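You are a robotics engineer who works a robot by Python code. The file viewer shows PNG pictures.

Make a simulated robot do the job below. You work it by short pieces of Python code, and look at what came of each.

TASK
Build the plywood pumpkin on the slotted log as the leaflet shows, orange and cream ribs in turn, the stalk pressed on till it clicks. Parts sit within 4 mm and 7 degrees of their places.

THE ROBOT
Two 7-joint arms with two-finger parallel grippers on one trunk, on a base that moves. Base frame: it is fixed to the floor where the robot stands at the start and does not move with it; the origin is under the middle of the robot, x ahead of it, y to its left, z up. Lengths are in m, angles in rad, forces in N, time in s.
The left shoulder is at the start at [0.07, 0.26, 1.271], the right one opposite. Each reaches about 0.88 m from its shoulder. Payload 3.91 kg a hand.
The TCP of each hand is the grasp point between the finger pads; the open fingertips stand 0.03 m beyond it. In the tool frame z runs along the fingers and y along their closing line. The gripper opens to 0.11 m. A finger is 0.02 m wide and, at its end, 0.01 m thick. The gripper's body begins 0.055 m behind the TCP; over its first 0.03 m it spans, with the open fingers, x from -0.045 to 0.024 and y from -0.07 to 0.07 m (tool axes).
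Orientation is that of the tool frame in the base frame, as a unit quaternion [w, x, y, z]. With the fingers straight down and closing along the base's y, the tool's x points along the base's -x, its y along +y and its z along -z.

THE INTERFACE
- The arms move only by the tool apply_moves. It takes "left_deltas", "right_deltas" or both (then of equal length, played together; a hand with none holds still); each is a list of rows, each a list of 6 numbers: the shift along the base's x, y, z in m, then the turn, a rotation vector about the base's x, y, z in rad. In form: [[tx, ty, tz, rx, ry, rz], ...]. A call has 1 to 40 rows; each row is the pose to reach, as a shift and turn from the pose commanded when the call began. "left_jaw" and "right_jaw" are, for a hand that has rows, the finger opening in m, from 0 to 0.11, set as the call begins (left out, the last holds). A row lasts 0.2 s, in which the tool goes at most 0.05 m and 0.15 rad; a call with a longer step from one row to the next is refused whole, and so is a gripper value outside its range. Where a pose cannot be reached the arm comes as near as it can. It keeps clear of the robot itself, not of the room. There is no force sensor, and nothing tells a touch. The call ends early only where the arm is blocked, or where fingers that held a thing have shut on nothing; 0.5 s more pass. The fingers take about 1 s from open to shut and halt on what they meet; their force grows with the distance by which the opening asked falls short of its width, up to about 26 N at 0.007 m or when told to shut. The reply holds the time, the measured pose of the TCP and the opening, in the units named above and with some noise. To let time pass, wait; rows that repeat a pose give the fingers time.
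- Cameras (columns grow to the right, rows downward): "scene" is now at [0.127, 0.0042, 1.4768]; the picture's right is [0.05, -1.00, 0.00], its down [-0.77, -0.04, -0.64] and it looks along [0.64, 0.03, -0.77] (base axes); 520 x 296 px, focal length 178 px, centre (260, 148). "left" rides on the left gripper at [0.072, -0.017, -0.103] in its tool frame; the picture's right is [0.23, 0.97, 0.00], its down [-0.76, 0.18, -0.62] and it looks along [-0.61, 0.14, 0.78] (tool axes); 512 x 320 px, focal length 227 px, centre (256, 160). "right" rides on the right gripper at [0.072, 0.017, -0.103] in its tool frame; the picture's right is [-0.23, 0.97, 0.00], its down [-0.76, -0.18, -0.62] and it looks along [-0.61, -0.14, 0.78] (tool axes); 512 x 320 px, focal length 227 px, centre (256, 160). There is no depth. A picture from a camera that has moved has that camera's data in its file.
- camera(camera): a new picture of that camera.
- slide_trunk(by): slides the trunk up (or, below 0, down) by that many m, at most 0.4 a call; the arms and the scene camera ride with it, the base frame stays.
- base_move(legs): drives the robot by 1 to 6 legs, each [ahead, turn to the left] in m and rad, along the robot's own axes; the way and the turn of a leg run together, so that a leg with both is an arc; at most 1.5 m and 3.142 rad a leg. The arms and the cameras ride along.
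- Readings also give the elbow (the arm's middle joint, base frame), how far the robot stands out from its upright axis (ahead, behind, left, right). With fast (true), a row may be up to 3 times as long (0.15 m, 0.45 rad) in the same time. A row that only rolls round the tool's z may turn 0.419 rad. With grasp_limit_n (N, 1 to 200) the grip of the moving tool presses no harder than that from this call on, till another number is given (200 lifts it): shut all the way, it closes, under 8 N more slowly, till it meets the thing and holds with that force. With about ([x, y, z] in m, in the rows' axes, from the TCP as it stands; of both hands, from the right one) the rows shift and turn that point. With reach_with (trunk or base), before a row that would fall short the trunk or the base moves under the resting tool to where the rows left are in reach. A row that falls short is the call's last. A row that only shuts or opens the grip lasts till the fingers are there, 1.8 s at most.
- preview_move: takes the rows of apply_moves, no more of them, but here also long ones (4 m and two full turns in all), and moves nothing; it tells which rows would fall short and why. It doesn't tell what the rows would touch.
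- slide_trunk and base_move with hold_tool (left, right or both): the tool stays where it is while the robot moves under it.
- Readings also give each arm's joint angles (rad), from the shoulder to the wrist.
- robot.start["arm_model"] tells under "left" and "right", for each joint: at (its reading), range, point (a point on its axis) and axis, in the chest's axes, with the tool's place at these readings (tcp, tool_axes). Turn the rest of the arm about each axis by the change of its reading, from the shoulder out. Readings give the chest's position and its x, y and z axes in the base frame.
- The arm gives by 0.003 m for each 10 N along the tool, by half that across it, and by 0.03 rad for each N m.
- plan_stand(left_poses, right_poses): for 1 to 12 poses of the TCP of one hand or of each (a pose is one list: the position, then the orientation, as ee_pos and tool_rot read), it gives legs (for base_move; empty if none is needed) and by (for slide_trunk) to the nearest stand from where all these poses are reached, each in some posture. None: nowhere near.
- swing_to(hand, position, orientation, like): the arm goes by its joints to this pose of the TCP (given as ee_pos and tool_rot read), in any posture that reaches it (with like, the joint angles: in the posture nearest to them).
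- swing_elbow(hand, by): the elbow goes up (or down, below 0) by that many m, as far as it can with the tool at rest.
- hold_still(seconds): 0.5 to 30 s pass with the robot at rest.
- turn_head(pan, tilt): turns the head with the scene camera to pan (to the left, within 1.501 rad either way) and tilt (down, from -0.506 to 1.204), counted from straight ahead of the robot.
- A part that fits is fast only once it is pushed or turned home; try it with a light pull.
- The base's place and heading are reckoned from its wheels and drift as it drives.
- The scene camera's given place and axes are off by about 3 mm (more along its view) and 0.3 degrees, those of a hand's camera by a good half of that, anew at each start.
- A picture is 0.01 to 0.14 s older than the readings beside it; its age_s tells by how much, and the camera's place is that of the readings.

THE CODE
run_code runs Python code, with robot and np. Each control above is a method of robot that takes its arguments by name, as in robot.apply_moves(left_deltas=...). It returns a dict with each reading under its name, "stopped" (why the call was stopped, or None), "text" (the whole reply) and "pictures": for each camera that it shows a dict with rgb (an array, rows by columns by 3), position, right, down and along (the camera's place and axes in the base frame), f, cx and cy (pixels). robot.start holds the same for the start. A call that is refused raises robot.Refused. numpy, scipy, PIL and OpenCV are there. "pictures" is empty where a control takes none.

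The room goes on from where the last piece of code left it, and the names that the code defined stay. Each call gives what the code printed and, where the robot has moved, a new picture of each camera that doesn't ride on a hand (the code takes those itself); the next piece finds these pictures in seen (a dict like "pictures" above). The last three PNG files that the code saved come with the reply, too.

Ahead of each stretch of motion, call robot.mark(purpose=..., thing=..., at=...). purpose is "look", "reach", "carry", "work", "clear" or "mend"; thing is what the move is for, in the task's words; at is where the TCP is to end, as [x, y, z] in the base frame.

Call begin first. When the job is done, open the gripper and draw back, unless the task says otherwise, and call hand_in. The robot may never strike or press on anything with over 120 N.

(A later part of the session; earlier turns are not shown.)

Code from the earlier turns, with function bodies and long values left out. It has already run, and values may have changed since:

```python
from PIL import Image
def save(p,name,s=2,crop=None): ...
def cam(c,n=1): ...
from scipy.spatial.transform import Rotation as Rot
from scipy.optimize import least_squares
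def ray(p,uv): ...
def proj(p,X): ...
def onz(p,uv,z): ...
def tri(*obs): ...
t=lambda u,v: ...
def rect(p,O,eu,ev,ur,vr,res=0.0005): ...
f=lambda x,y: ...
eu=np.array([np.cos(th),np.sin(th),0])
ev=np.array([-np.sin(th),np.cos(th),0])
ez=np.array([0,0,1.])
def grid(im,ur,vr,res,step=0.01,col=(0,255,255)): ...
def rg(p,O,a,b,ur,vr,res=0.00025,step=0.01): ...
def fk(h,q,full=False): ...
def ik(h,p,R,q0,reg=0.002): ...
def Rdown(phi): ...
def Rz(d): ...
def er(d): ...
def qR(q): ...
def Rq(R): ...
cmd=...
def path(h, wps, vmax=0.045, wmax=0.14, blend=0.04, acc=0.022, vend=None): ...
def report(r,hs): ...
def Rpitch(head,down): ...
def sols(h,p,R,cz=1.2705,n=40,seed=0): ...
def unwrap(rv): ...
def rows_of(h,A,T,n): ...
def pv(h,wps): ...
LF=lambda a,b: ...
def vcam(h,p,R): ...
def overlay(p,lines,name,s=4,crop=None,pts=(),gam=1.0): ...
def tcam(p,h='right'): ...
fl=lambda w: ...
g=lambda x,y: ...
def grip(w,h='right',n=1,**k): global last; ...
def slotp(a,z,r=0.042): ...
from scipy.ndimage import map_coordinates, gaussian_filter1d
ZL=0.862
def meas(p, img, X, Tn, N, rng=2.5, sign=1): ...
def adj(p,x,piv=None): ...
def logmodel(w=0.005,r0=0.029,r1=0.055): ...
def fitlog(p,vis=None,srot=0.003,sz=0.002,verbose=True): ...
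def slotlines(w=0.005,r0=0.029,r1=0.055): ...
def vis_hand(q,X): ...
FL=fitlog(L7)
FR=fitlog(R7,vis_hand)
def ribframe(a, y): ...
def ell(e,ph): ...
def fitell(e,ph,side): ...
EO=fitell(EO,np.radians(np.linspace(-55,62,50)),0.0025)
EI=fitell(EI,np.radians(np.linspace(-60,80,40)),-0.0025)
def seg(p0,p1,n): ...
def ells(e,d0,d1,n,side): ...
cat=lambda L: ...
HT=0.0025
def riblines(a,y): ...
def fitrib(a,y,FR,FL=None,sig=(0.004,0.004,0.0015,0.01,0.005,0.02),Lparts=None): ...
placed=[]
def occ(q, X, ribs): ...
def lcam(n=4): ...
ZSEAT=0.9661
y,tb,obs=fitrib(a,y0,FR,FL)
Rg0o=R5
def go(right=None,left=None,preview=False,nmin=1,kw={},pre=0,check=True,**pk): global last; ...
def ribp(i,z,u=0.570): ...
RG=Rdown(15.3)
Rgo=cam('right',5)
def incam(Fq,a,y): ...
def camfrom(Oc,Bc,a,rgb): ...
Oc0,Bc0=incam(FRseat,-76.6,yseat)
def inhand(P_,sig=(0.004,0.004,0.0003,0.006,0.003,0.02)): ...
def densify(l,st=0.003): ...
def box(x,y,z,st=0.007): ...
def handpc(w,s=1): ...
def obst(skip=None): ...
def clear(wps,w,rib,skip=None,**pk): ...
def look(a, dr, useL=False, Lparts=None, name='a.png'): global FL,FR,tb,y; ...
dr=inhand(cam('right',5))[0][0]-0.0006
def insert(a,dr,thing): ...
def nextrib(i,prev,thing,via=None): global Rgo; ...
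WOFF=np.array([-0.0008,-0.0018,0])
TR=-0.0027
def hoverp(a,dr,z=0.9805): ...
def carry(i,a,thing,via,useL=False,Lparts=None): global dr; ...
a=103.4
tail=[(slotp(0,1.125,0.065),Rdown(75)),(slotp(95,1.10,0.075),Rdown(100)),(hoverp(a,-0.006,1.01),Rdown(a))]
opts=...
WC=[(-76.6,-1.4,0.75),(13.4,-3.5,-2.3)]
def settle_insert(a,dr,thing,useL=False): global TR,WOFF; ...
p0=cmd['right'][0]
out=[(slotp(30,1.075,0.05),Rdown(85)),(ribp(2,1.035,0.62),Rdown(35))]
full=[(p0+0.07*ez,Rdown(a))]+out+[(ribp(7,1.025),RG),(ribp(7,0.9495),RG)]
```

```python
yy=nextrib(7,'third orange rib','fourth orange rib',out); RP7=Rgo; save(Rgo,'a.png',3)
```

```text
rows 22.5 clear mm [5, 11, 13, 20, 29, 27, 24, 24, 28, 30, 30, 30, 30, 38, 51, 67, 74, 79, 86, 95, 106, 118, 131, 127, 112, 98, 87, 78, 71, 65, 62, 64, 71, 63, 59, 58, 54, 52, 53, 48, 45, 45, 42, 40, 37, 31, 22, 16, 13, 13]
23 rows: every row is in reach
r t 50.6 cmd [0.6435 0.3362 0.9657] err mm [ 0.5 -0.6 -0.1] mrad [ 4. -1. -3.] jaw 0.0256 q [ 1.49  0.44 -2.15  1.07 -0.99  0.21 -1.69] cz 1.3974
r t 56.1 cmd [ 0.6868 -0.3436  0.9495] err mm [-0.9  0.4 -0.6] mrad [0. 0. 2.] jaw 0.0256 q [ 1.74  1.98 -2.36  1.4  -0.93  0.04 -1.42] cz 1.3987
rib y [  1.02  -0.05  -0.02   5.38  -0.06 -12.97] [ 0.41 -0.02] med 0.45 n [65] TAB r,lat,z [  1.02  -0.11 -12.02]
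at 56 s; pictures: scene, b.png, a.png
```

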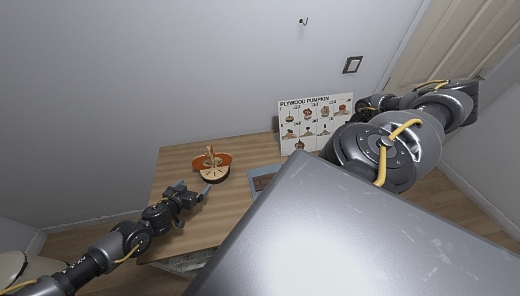

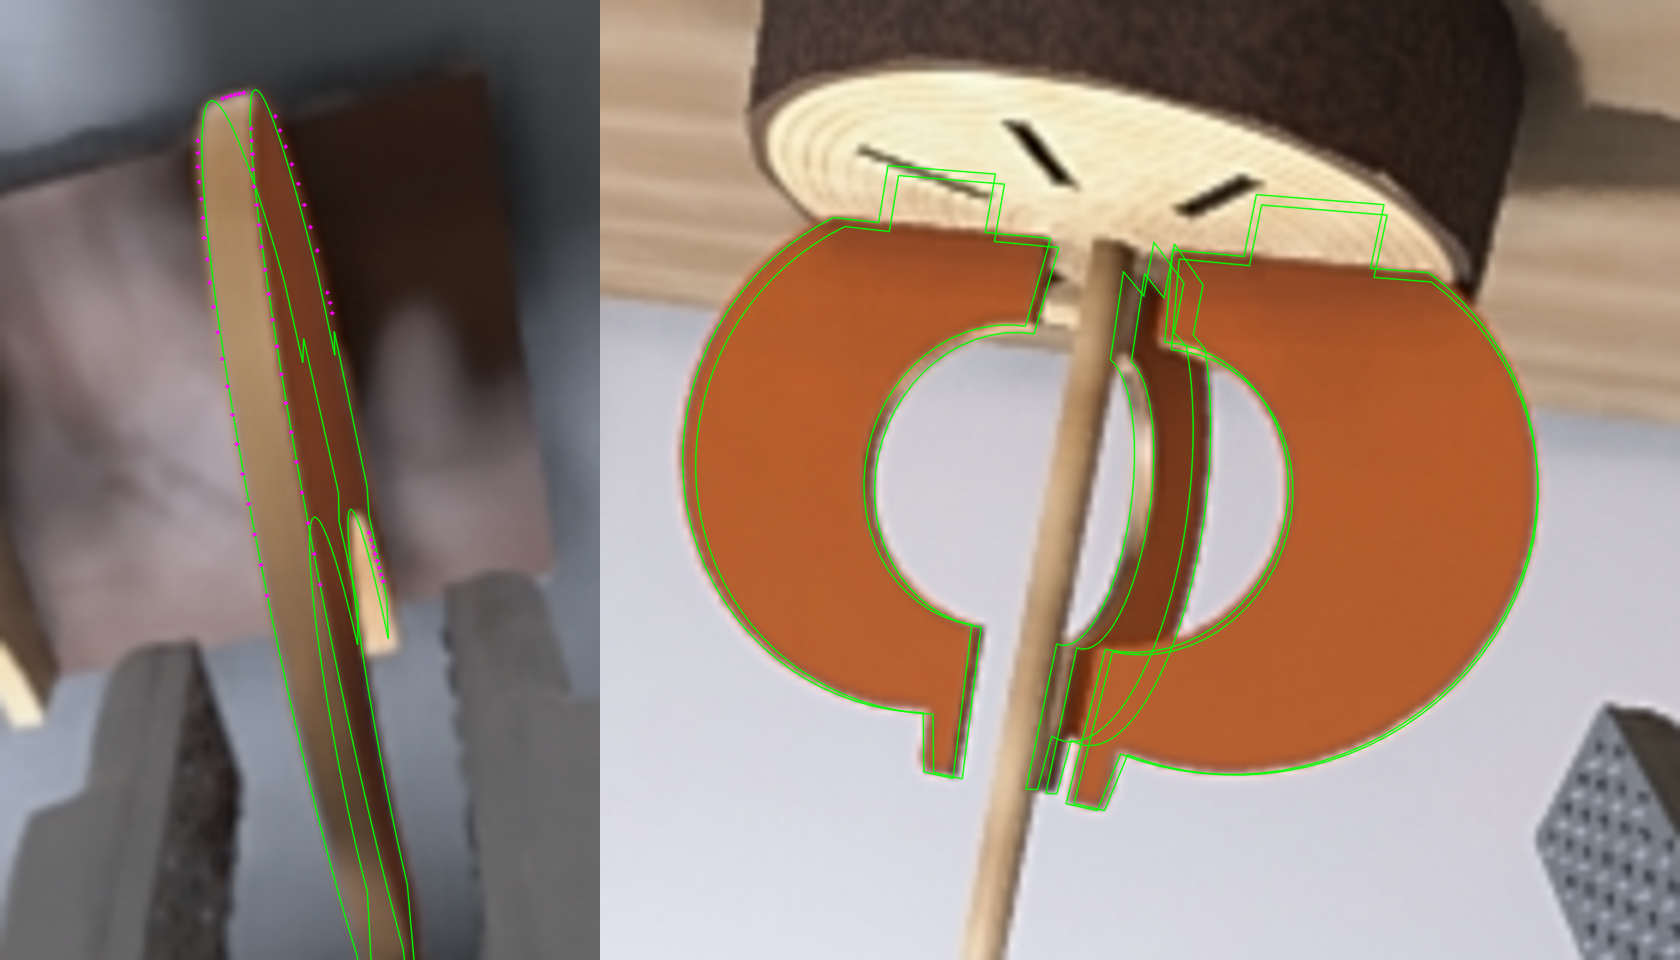

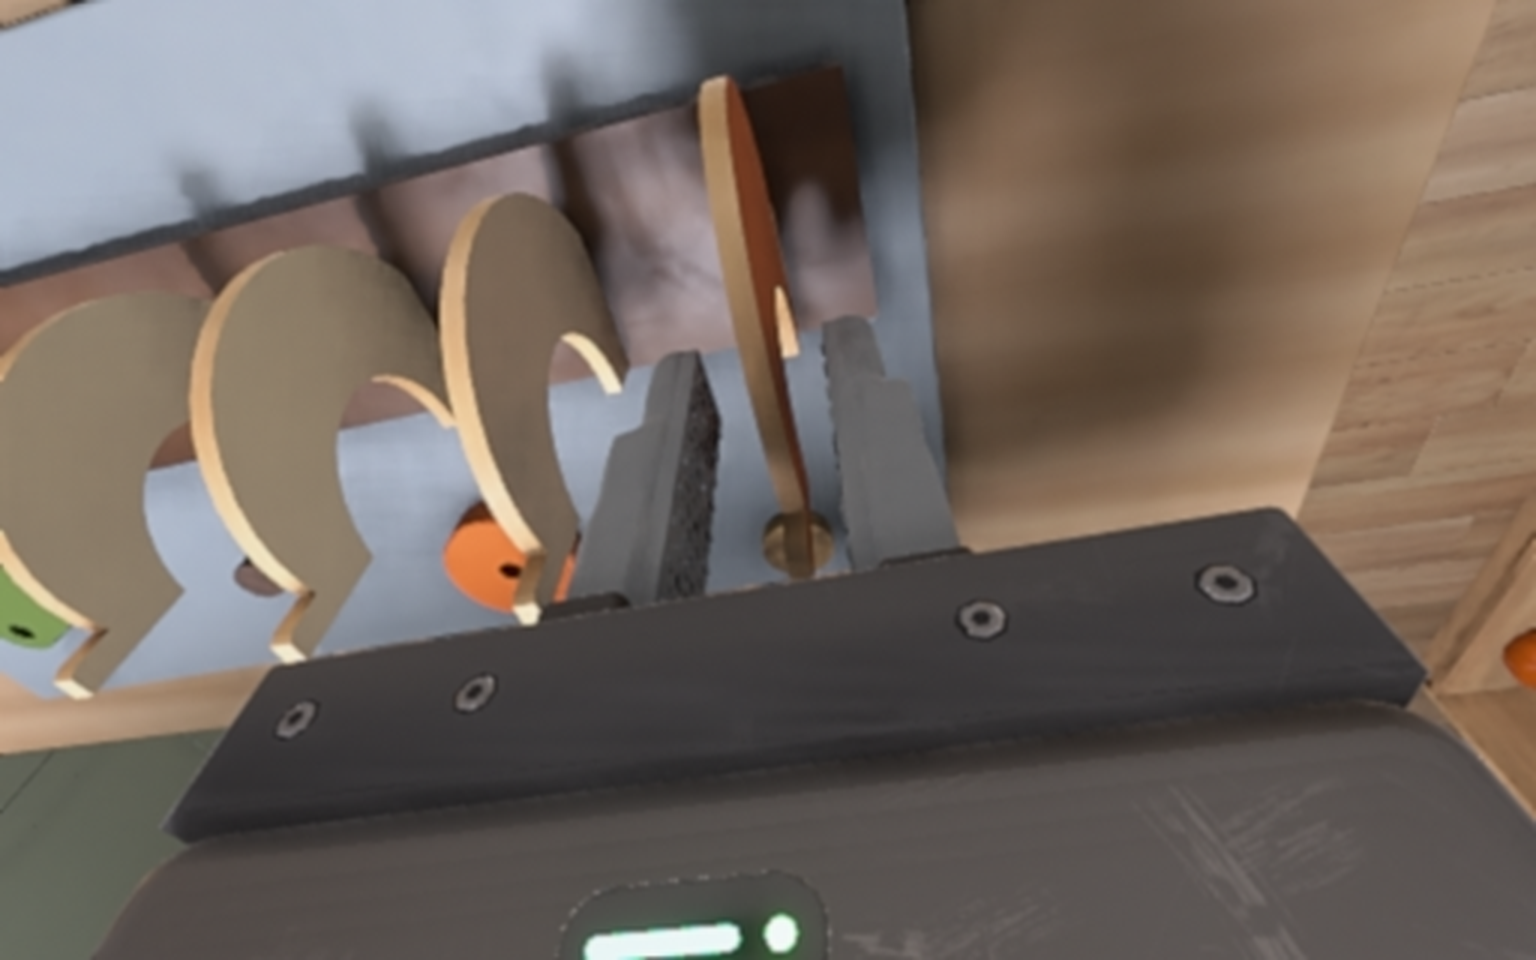

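```python
a=193.4; p0=cmd['right'][0]
carry(7,a,'fourth orange rib',[(p0+0.05*ez,None),(p0+0.14*ez+0.06*eu+0.05*ev,None),(ribp(3,1.095,0.635),Rdown(50)),(ribp(-1,1.11,0.635),Rdown(135)),(slotp(205,1.115,0.068),Rdown(188)),(hoverp(a,-0.008,1.02),Rdown(a))])
```

```text
r t 57.0 cmd [ 0.6868 -0.3436  0.9495] err mm [-0.8 -0.8  1.6] mrad [0. 0. 2.] jaw 0.0047 q [ 1.77  1.99 -2.37  1.39 -0.96  0.02 -1.44] cz 1.3993
rib y [  0.42  -0.6   -0.02   4.98  -0.02 -13.51] [ 0.31 -0.02] med 0.39 n [63] TAB r,lat,z [  0.42  -0.66 -12.02]
rows 32.4 clear mm [42, 44, 46, 48, 37, 27, 29, 37, 48, 42, 45, 48, 45, 54, 66, 71, 64, 59, 55, 53, 55, 59, 65, 73, 81, 90, 100, 110, 122, 122, 116, 109, 103, 98, 92, 85, 79, 74, 70, 66, 62, 59, 53, 47, 40, 33, 29, 24, 19, 14]
r t 64.3 cmd [0.6105 0.2849 0.9805] err mm [-0.8 -1.4  2. ] mrad [ 2.  0. -3.] jaw 0.0047 q [ 1.64  0.53 -2.36  1.47 -0.82  0.13 -3.01] cz 1.4008
logfit n [49, 14, 30] med 0.23 x [-3.93 -0.1  -0.21  1.25 -0.79  4.18 -0.33 -0.04 -0.06]
KNOWN GRIP y [ 0.79 -0.91 14.13  1.45 -2.05  0.29] TAB [ 0.77 -0.93  2.13] world-cmd [  -0.32   -1.83 -116.37]
rib y [ 0.81 -1.28 13.81  4.85 -3.94 -8.21] [0.5  0.14] med 0.51 n [63] TAB r,lat,z [ 0.76 -1.33  1.81]
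at 64 s; pictures: scene, a.png
```

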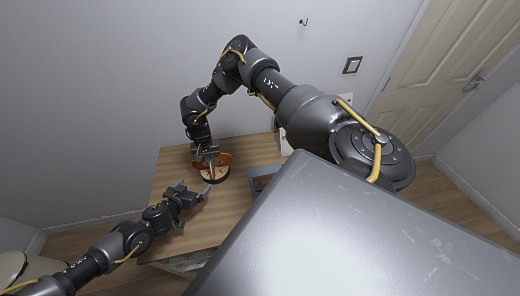

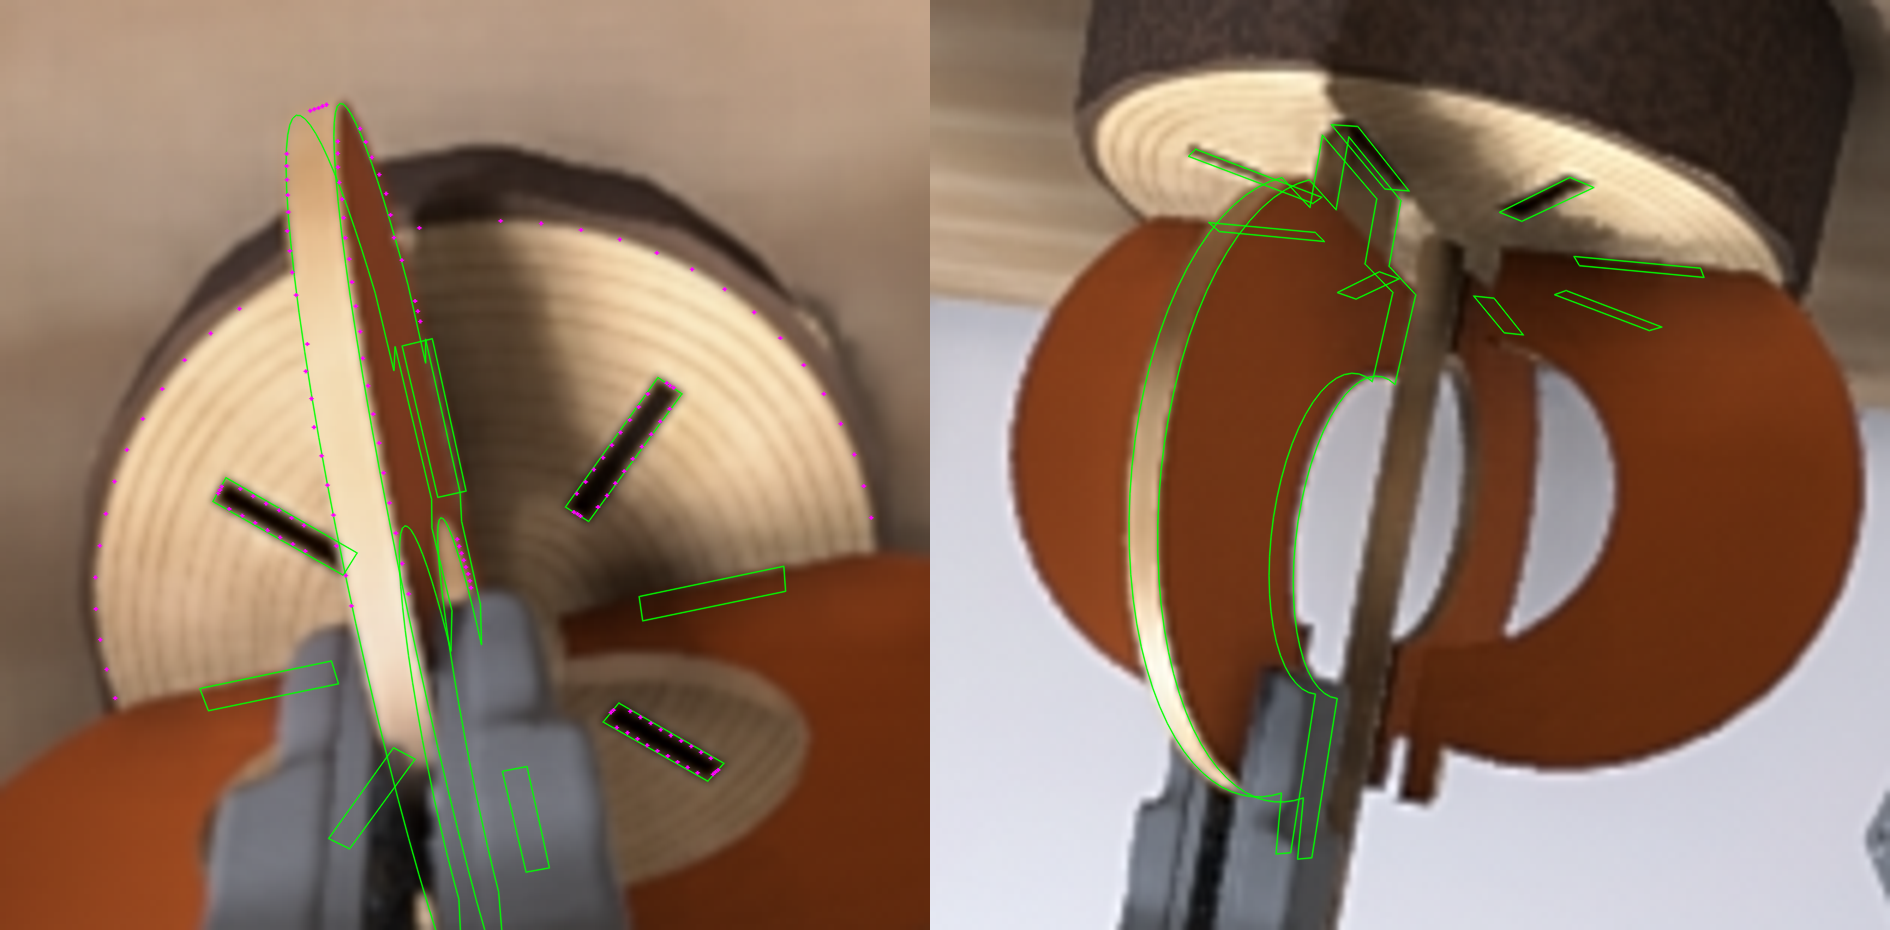

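```python
print(settle_insert(a,dr,'fourth orange rib'))
```

```text
r t 65.2 cmd [0.6109 0.2857 0.9742] err mm [-0.3 -1.4  1.1] mrad [ 2.  0. -3.] jaw 0.0047 q [ 1.62  0.52 -2.36  1.45 -0.81  0.13 -3.01] cz 1.4007
logfit n [49, 13, 29] med 0.2 x [-3.61  0.27  0.19  0.51 -0.37  5.22 -0.32 -0.01 -0.05]
KNOWN GRIP y [-0.23 -0.03  6.36  0.74 -1.67  0.7 ] TAB [-0.25 -0.04 -5.64] world-cmd [   0.09   -1.48 -117.8 ]
rib y [-0.21 -0.47  5.91  4.1  -4.42 -9.3 ] [0.48 0.15] med 0.36 n [63] TAB r,lat,z [-0.27 -0.52 -6.09]
r t 66.1 cmd [0.6109 0.2857 0.9665] err mm [ 0.4 -0.6  2.5] mrad [ 2.  0. -3.] jaw 0.0047 q [ 1.61  0.52 -2.37  1.44 -0.8   0.13 -3.02] cz 1.4008
logfit n [51, 12, 35] med 0.26 x [-3.13 -1.09  0.87  2.34 -2.99  5.29 -0.28  0.06 -0.07]
KNOWN GRIP y [-0.61  0.05  0.41  0.34 -1.81  1.12] TAB [ -0.63   0.05 -11.59] world-cmd [   0.44   -1.31 -116.09]
rib y [-0.59 -0.47 -0.14  4.44 -4.61 -9.54] [0.47 0.13] med 0.44 n [62] TAB r,lat,z [ -0.64  -0.52 -12.14]
offsets [-0.0016 -0.0013 -0.0017]
True
at 66 s; pictures: scene, a.png
```

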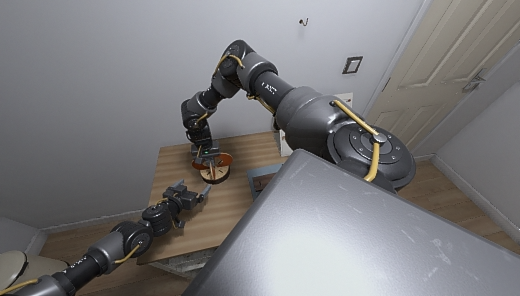

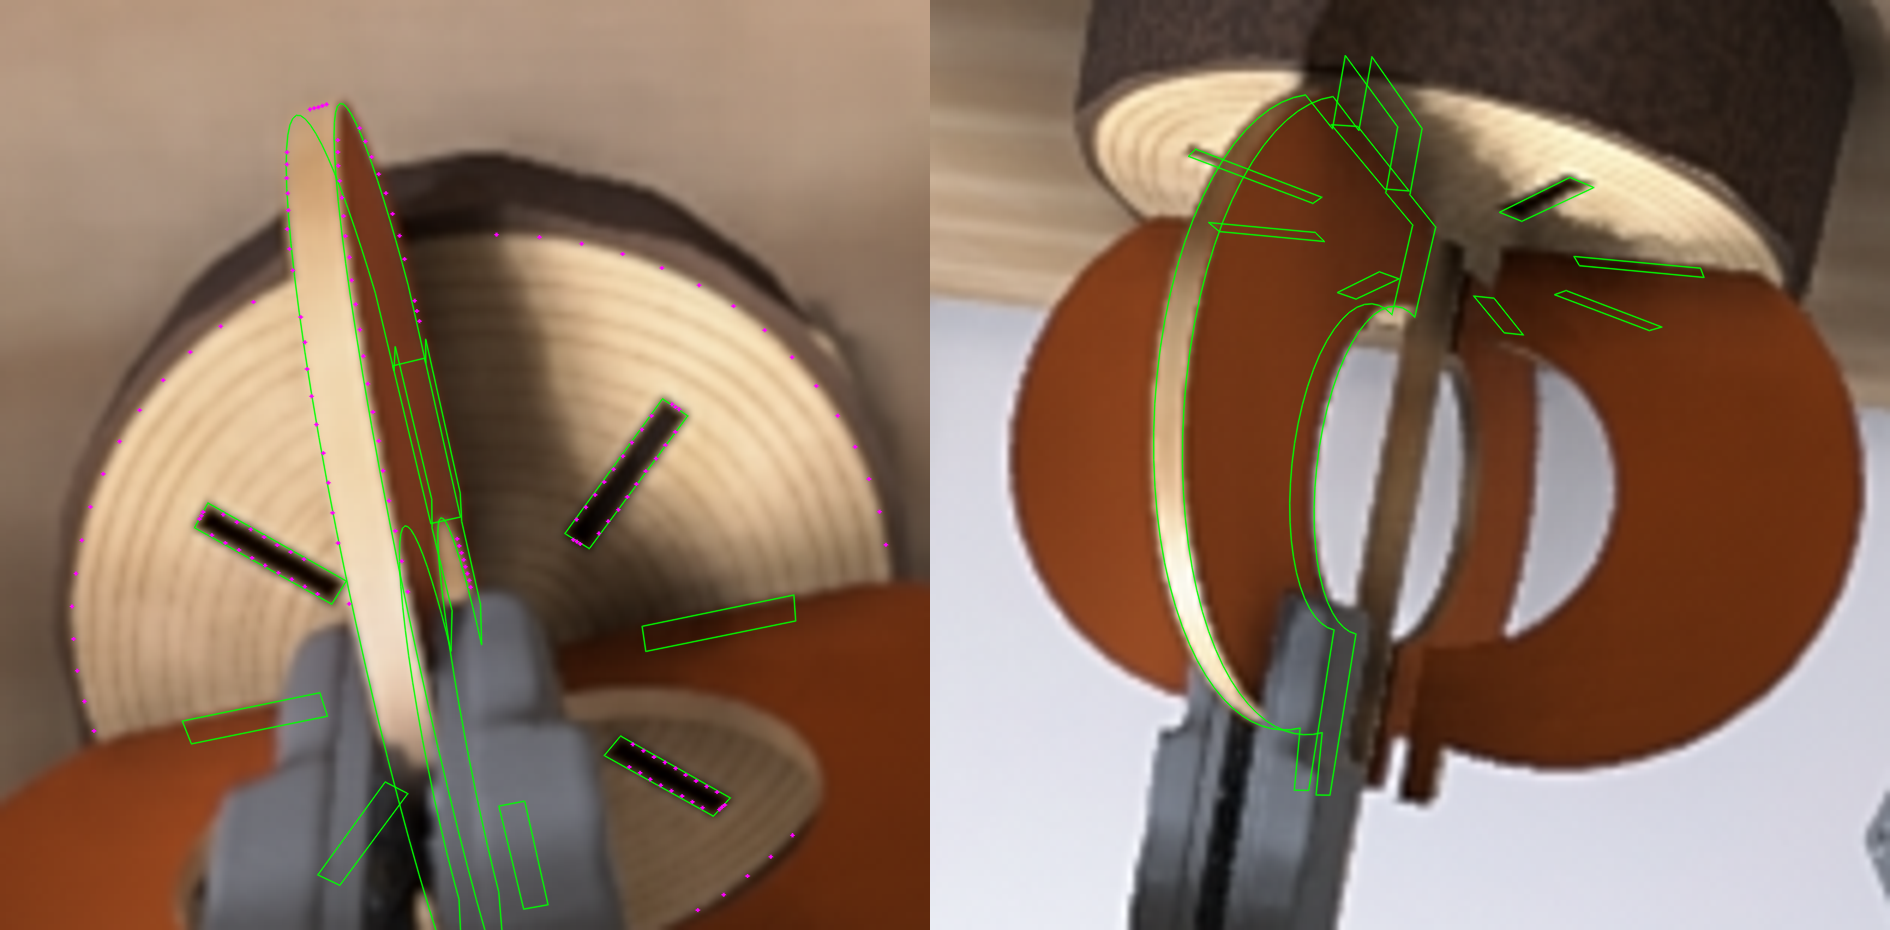

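```python
placed.append(a)
yy=nextrib(2,'fourth orange rib','first cream rib',[(ribp(-1,1.035,0.61),Rdown(105))]); RP2=Rgo; save(Rgo,'a.png',3)
```

```text
rows 27.5 clear mm [6, 12, 16, 26, 31, 31, 31, 32, 35, 39, 45, 51, 56, 59, 62, 65, 68, 73, 77, 81, 85, 89, 93, 98, 103, 109, 115, 122, 129, 137, 131, 122, 113, 104, 96, 88, 80, 73, 67, 61, 55, 49, 45, 42, 39, 37, 30, 18, 13, 13]
28 rows: every row is in reach
r t 66.9 cmd [0.6109 0.2857 0.9665] err mm [-0.4  1.1  0.7] mrad [ 2.  0. -3.] jaw 0.0257 q [ 1.61  0.51 -2.37  1.43 -0.8   0.13 -3.02] cz 1.4007
r t 73.2 cmd [ 0.6066 -0.0545  0.9495] err mm [ 0.4 -1.7  2. ] mrad [-0.  2. -2.] jaw 0.0257 q [ 1.4   1.45 -2.19  2.01 -0.84 -0.32 -0.43] cz 1.401
rib y [  1.81  -1.52  -0.01  -1.53  -0.01 -47.23] [0.02 0.02] med 0.66 n [43] TAB r,lat,z [  1.81  -1.5  -12.01]
at 73 s; pictures: scene, b.png, a.png
```

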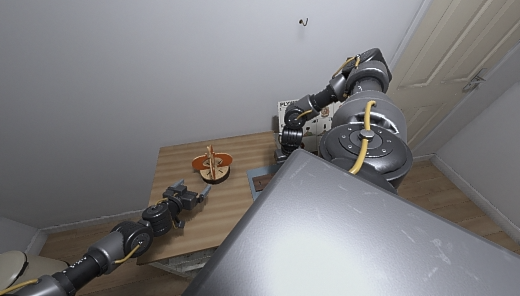

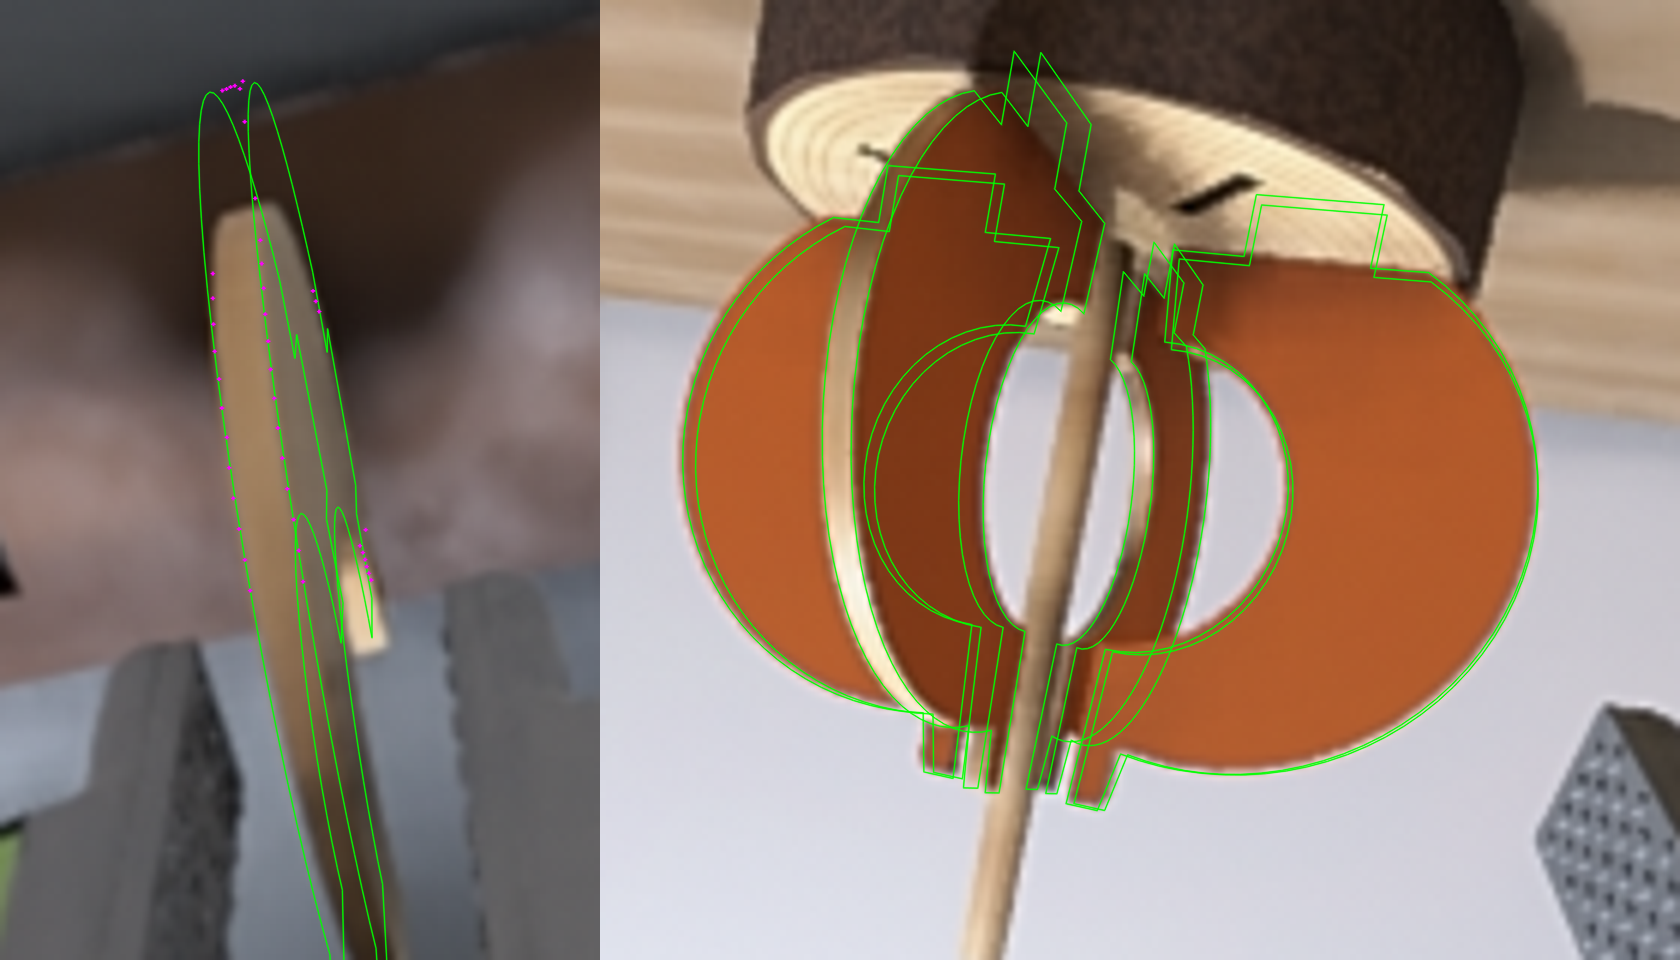

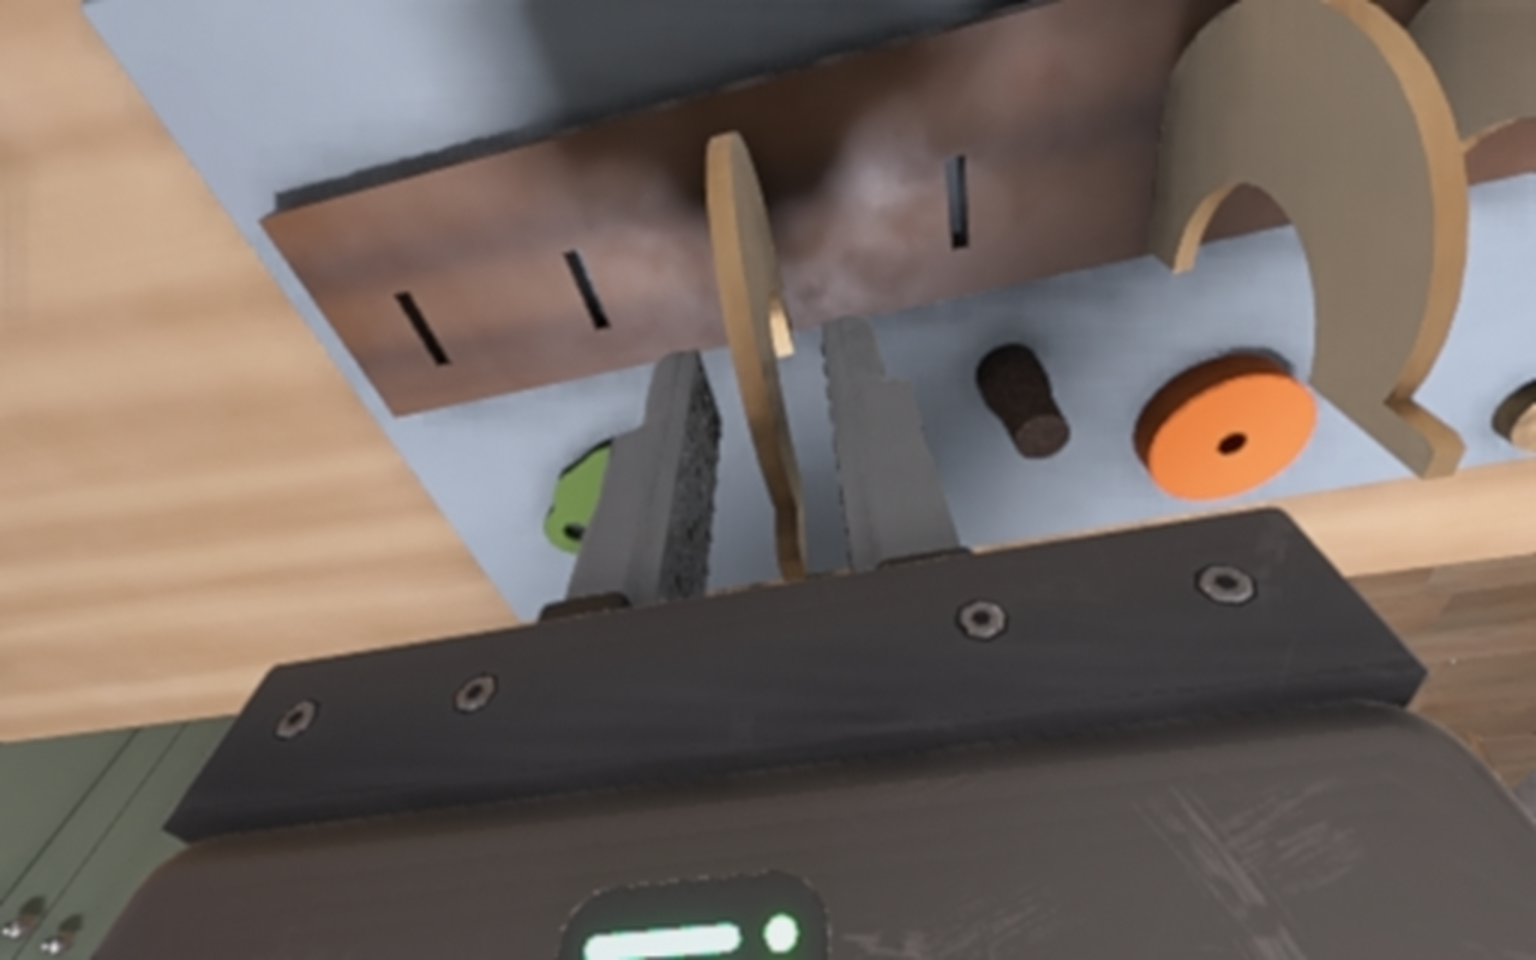

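```python
O_,B_=ribframe(0,np.zeros(6)); W_=lambda P_:O_+np.asarray(P_)@B_.T
def edge_r(q,r0,z,lats,rng=3):
    r_=r0
    for k in range(2):
        P_=np.c_[np.full(len(lats),r_),lats,np.full(len(lats),z)]; n_=len(lats)
        m,n,st=meas(q,q['rgb'].astype(float),W_(P_),np.tile(B_[:,1],(n_,1)),np.tile(B_[:,0],(n_,1)),rng,0)
        v=np.array([(onz(q,u,ZL+z)-O_)@B_[:,0] for u in m])[st>3]; r_=np.median(v)
    return r_
def rackfeat(P_):
    q=camfrom(Oc0,Bc0,0,P_['rgb'])
    return np.array([edge_r(q,0.045,0,np.r_[np.linspace(-0.02,-0.008,6),np.linspace(0.006,0.02,6)],4),edge_r(q,-0.028,0,np.r_[np.linspace(-0.02,-0.012,6),np.linspace(0.004,0.008,6)]),edge_r(q,-0.0275,0.018,np.linspace(-0.001,0.001,4))])*1000
for P_ in (Rg0o,RP7,RP2): print(rackfeat(P_))
q=camfrom(Oc0,Bc0,0,RP2['rgb'])
for uv0,uv1 in [((403,293),(443,364)),((571,252),(602,329)),((956,154),(961,248))]: print('rack slot',(onz(q,t(*uv0),ZL)-O_)@B_*1000,(onz(q,t(*uv1),ZL)-O_)@B_*1000)
q7=camfrom(Oc0,Bc0,0,RP7['rgb'])
Image.fromarray(np.hstack([rg(q,W_([0,0.1175,0]),B_[:,0],ez,(-0.04,0.065),(0.13,-0.01),0.0002),rg(q7,W_([0,-0.1168,0]),B_[:,0],ez,(-0.04,0.065),(0.13,-0.01),0.0002),rg(q7,W_([0,-0.0568,0]),B_[:,0],ez,(-0.04,0.065),(0.13,-0.01),0.0002)])).save('a.png')
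```

```text
[ 47.0745 -30.2081 -28.472 ]
[ 45.8414 -29.0917 -27.546 ]
[ 48.2576 -28.621  -26.8914]
rack slot [  14.7037 -120.3169    0.    ] [ -12.1205 -121.1117    0.    ]
rack slot [ 14.8352 -61.0267   0.    ] [-12.2794 -61.4136   0.    ]
rack slot [16.2065 59.4007  0.    ] [-11.9638  59.3168   0.    ]
at 73 s; pictures: a.png
```

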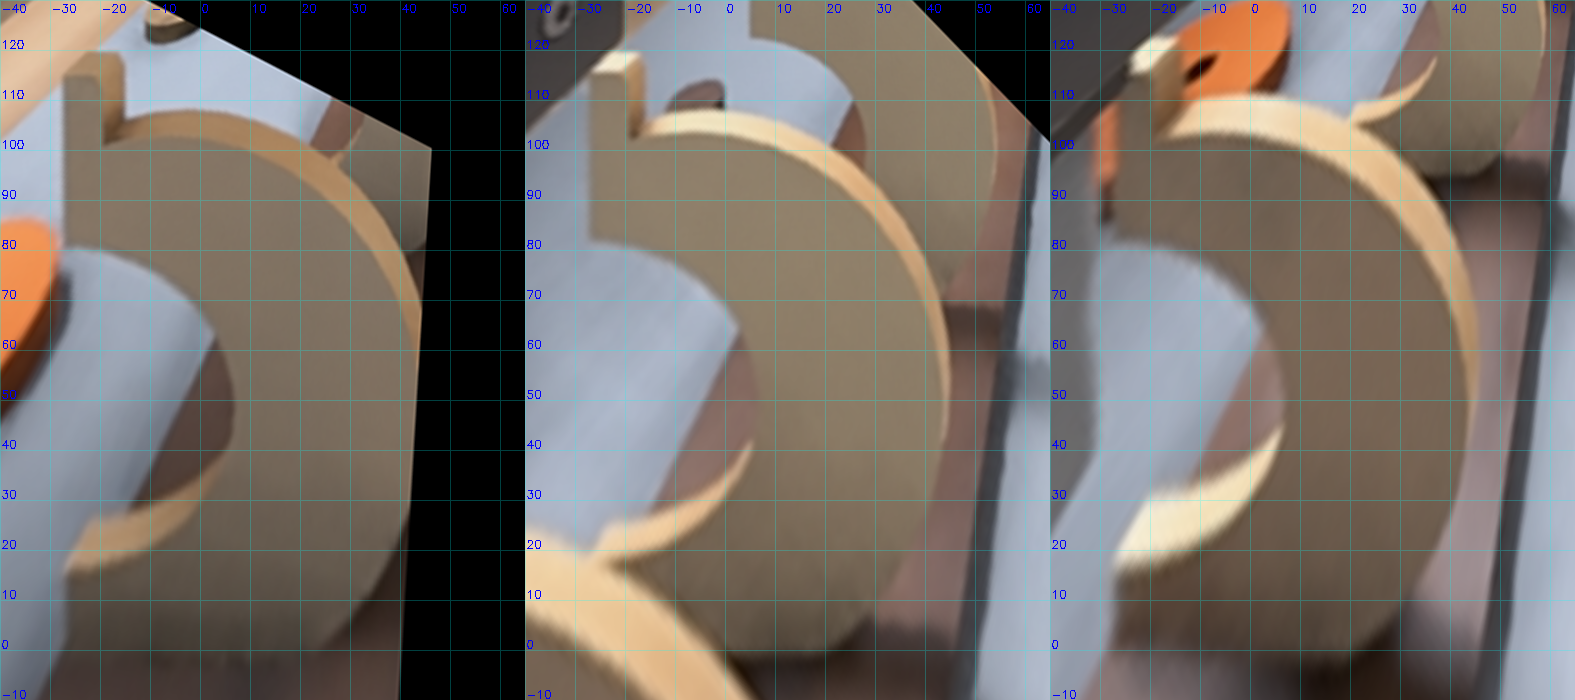

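```python
EOR=EO.copy(); ECR=np.array([-0.0075,0.048,0.0505,0.056]); ORANGE=list(placed)
for k in range(3):
    P_,T_,N=ells(ECR,-45,85,40,-0.1168); m,n,st=meas(q7,q7['rgb'].astype(float),W_(P_+[0.0006,0,0]),T_@B_.T,N@B_.T,1.5,0)
    s=least_squares(lambda e:np.r_[((proj(q7,W_(ells(e,-45,85,40,-0.1168)[0]+[0.0006,0,0]))-m)*n).sum(1)[st>4],(e-[-0.0075,0.048,0.0505,0.056])*200],ECR,loss='cauchy',f_scale=0.4,x_scale=0.001); ECR=s.x
print(ECR)
def riblines(a,y):
    O,B=ribframe(a,y); out=[]; E=EOR if a in ORANGE else EO; d0=-np.degrees(np.arcsin(E[1]/E[3]))
    for s in (HT,-HT):
        l=np.vstack([[[-0.0283,s,0],[-0.013,s,0],[-0.013,s,-0.012],[0.013,s,-0.012],[0.013,s,0]],ells(E,d0,100,40,s)[0],[[-0.021,s,0.116],[-0.0283,s,0.116]],ells(EI,95,-95,30,s)[0],[[-0.0283,s,0]]]); out.append(O+l@B.T)
    return out
EO=ECR.copy(); yy,im=inhand(RP2); EO[0]+=yy[0]-0.0015; yy,im=inhand(RP2); print(EO); Image.fromarray(im).save('b.png')
def fitlog(p,vis=None,srot=0.003,sz=0.002,verbose=True):
    X,T_,N,K=logmodel(); img=p['rgb'].astype(float)[...,1]; x=np.zeros(9); x[6]=-0.00037; x0=x.copy()
    rgb=p['rgb'].astype(float); chroma=200*rgb[...,1]/(rgb[...,0]+8)
    nb=[b for b in placed if b in ORANGE and abs(abs((b-a+180)%360-180)-45)<1]
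    if nb:
        L_=[]
        for b in nb:
            O,B=ribframe(b,np.zeros(6)); sd=np.sign((p['position']-O)@B[:,1])*HT
            P2,T2,N2=cat([seg([-0.018,sd,0],[0.021,sd,0],14),ells(EOR,-52,-25,6,sd),ells(EOR,10,50,6,sd)]); L_.append((O+P2@B.T,T2@B.T,N2@B.T))
        X2,T2,N2=cat(L_)
    for rng in (3.5,2,1.3):
        q=adj(p,x); m,n,st=meas(q,img,X+N*x[6+K][:,None],T_,N,rng); ok=st>14
        inside=map_coordinates(rgb[...,0],(m-1.8*n-0.5).T[::-1],order=1)
        if vis is not None: ok&=vis(q,X)&((K==2)|(inside<110))
        if nb: m2,n2,st2=meas(q,chroma,X2,T2,N2,rng); ok2=(st2>8)&vis_hand(q,X2)
        def res(x): return np.r_[((proj(adj(p,x),X+N*x[6+K][:,None])-m)*n).sum(1)[ok]/np.where(K==2,0.5,0.3)[ok],((proj(adj(p,x),X2)-m2)*n2).sum(1)[ok2]/0.7 if nb else [],x[:2]/0.004,x[2]/sz,x[3:5]/srot,(x[5]-0.003)/0.004,(x[6:]-x0[6:])/0.0003]
        s=least_squares(res,x,loss='soft_l1',x_scale=0.001); x=s.x
    if verbose: print('logfit n',[int((ok&(K==k)).sum()) for k in range(3)],ok2.sum() if nb else 0,'med',np.median(np.abs(s.fun)).round(2),'x',(x*1000).round(2))
    q=adj(p,x); q['pts']=np.vstack([m[ok],m2[ok2]]) if nb else m[ok]; return q
a=58.4; p0=cmd['right'][0]
carry(2,a,'first cream rib',[(p0+0.055*ez,None),(slotp(-60,1.105,0.12),Rdown(40)),(slotp(10,1.115,0.075),Rdown(52)),(slotp(55,1.10,0.07),Rdown(a)),(hoverp(a,-0.008,1.015),Rdown(a))])
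```

```text
[-0.0068  0.0477  0.0498  0.056 ]
rib y [ 1.41 -0.75 -0.   -2.71 -0.03  2.14] [0.32 0.08] med 0.16 n [60] TAB r,lat,z [  1.41  -0.72 -12.  ]
rib y [ 1.5  -0.76 -0.   -2.69 -0.03  2.09] [0.32 0.08] med 0.16 n [60] TAB r,lat,z [  1.5   -0.72 -12.  ]
[-0.0069  0.0477  0.0498  0.056 ]
r t 74.1 cmd [ 0.6066 -0.0545  0.9495] err mm [ 0.1 -1.3  2.3] mrad [ 1.  4. -2.] jaw 0.0045 q [ 1.4   1.45 -2.19  2.01 -0.84 -0.32 -0.43] cz 1.401
rib y [ 1.56  0.51 -0.   -4.82 -0.1   0.03] [0.3  0.03] med 0.2 n [60] TAB r,lat,z [  1.56   0.57 -12.  ]
rows 18.2 clear mm [67, 76, 86, 97, 107, 117, 126, 134, 144, 151, 155, 160, 154, 143, 134, 124, 115, 107, 99, 91, 83, 76, 70, 67, 64, 61, 58, 56, 54, 52, 53, 55, 50, 44, 40, 35, 31, 29, 29, 27, 25, 25, 23, 22, 21, 20, 23, 18, 15, 12]
r t 78.4 cmd [0.6756 0.3317 0.9805] err mm [-0.6 -0.7  1.3] mrad [ 3. -1. -4.] jaw 0.0045 q [ 1.46  0.45 -2.05  0.94 -1.08  0.22 -1.06] cz 1.3994
logfit n [1, 3, 17] 41 med 0.34 x [-0.3   1.44  1.67  1.1  -0.17  1.99 -0.27  0.03  0.17]
KNOWN GRIP y [ 0.18 -1.24 14.46 -1.1   6.32 -3.46] TAB [ 0.26 -1.23  2.45] world-cmd [  -2.86   -1.1  -116.05]
rib y [ 0.22 -0.79 13.11 -6.93  2.69 -0.61] [ 0.21 -0.01] med 0.32 n [65] TAB r,lat,z [ 0.25 -0.7   1.11]
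at 78 s; pictures: scene, b.png, a.png
```

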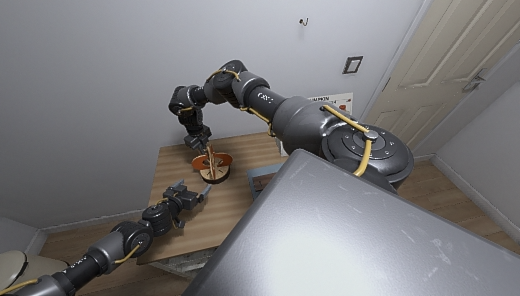

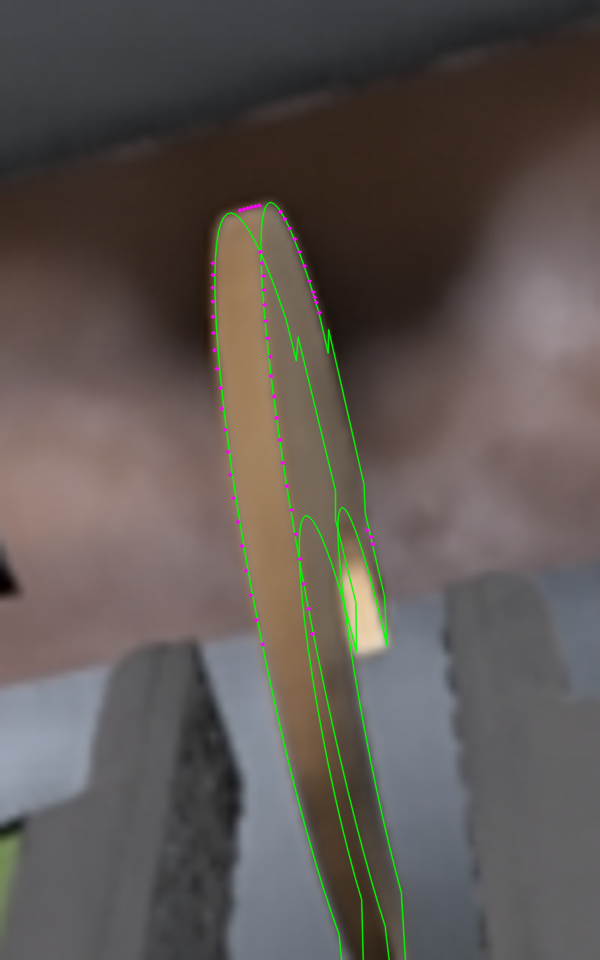

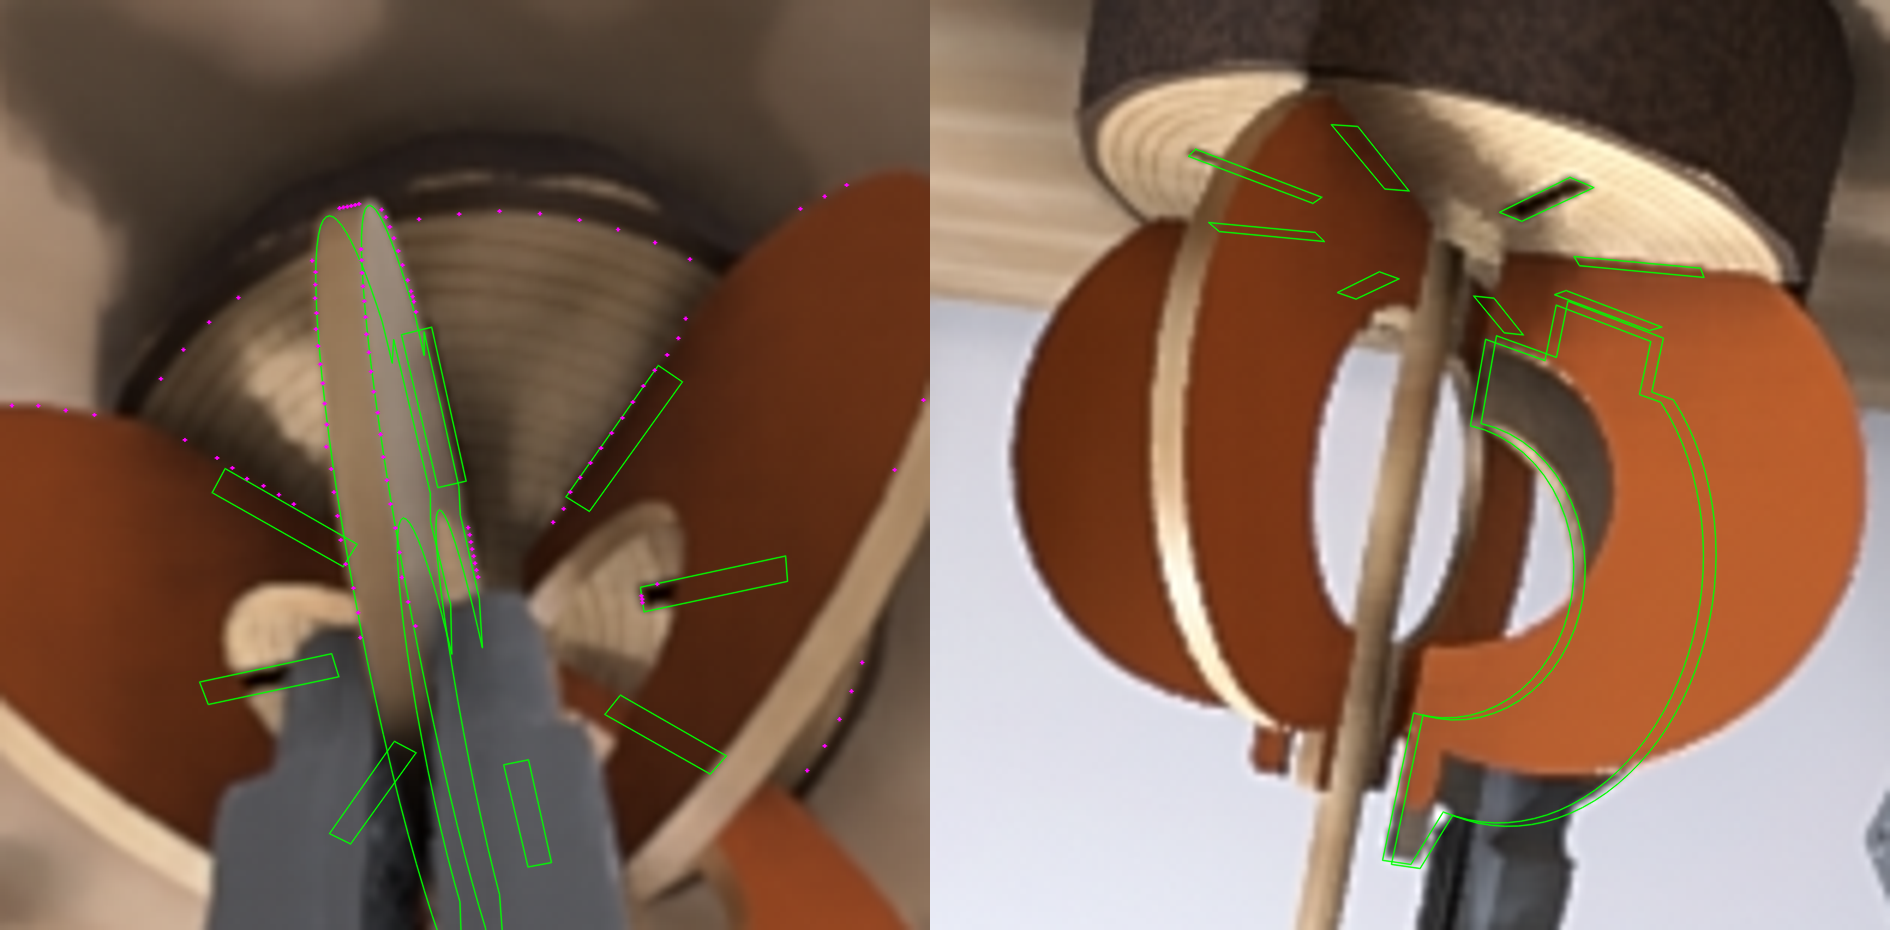

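```python
Oc00=Oc0.copy(); DZ=-0.0012
def look(a,dr,useL=False,Lparts=None,name='a.png'):
    global FR,FL,y,tb
    y0=np.array([0,0,cmd['right'][0][2]-ZSEAT,0,0,0]); ribs=[(b,np.zeros(6)) for b in placed]+[(a,y0)]
    p=cam('right',6); p['position']=p['position']+[-0.0015,0,0.0038]+0.002*er(a)
    FR=fitlog(p,lambda q,X:vis_hand(q,X)&occ(q,X,ribs),sz=0.0007,srot=0.002); FL=lcam()
    M=np.array([FR['right'],FR['down'],FR['along']]); Bw=M.T@Bc0; Ow=FR['position']+M.T@Oc0+Bw@[dr,0,DZ]
    O,B=ribframe(a,np.zeros(6)); rv=Rot.from_matrix(Bw@B.T).as_rotvec(); y=np.r_[B.T@(Ow-O),B.T@rv]
    tb=Ow+Bw@[0,0,-0.012]-slotp(a,ZL); print('KNOWN GRIP y',(y*1000).round(2),'TAB',(B.T@tb*1000).round(2),'world-cmd',((tb+slotp(a,ZL)-cmd['right'][0])*1000).round(2))
    i1=overlay(FR,riblines(a,y)+slotlines(),None,6,(185,10,340,165),FR['pts']); i2=overlay(FL,riblines(a,y),None,6,(170,10,330,165))
    Image.fromarray(np.hstack([i1,i2])).save(name); return tb
look(a,dr); print(insert(a,dr,'first cream rib'))
```

```text
logfit n [1, 3, 18] 40 med 0.35 x [ 0.2  -0.28  1.33  0.56 -0.29  2.13 -0.26  0.    0.14]
KNOWN GRIP y [ 0.2  -1.21 13.19 -1.48  5.92 -3.32] TAB [ 0.27 -1.19  1.19] world-cmd [  -2.83   -1.11 -117.31]
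r t 79.5 cmd [0.6762 0.3311 0.9751] err mm [-0.4 -1.1  0.4] mrad [ 3.  2. -6.] jaw 0.0045 q [ 1.45  0.45 -2.06  0.92 -1.06  0.23 -1.07] cz 1.3994
logfit n [2, 3, 17] 42 med 0.39 x [-0.27  0.05  1.43  0.75  0.1   1.79 -0.25 -0.05  0.15]
KNOWN GRIP y [ 0.46  0.22  7.3   2.19  5.41 -2.76] TAB [ 0.53  0.19 -4.7 ] world-cmd [  -2.12   -1.02 -117.81]
r t 80.4 cmd [0.6762 0.3311 0.9665] err mm [-0.2 -1.5  2.4] mrad [-1.  2. -6.] jaw 0.0045 q [ 1.44  0.44 -2.06  0.89 -1.06  0.23 -1.07] cz 1.3995
logfit n [4, 3, 13] 45 med 0.39 x [ 1.08  0.57  1.09  0.64  0.51  3.29 -0.33 -0.02  0.3 ]
KNOWN GRIP y [-0.49  0.29  0.02  0.98  2.35 -2.9 ] TAB [ -0.46   0.28 -11.98] world-cmd [  -2.57   -1.9  -116.5 ]
True
at 80 s; pictures: scene, a.png
```

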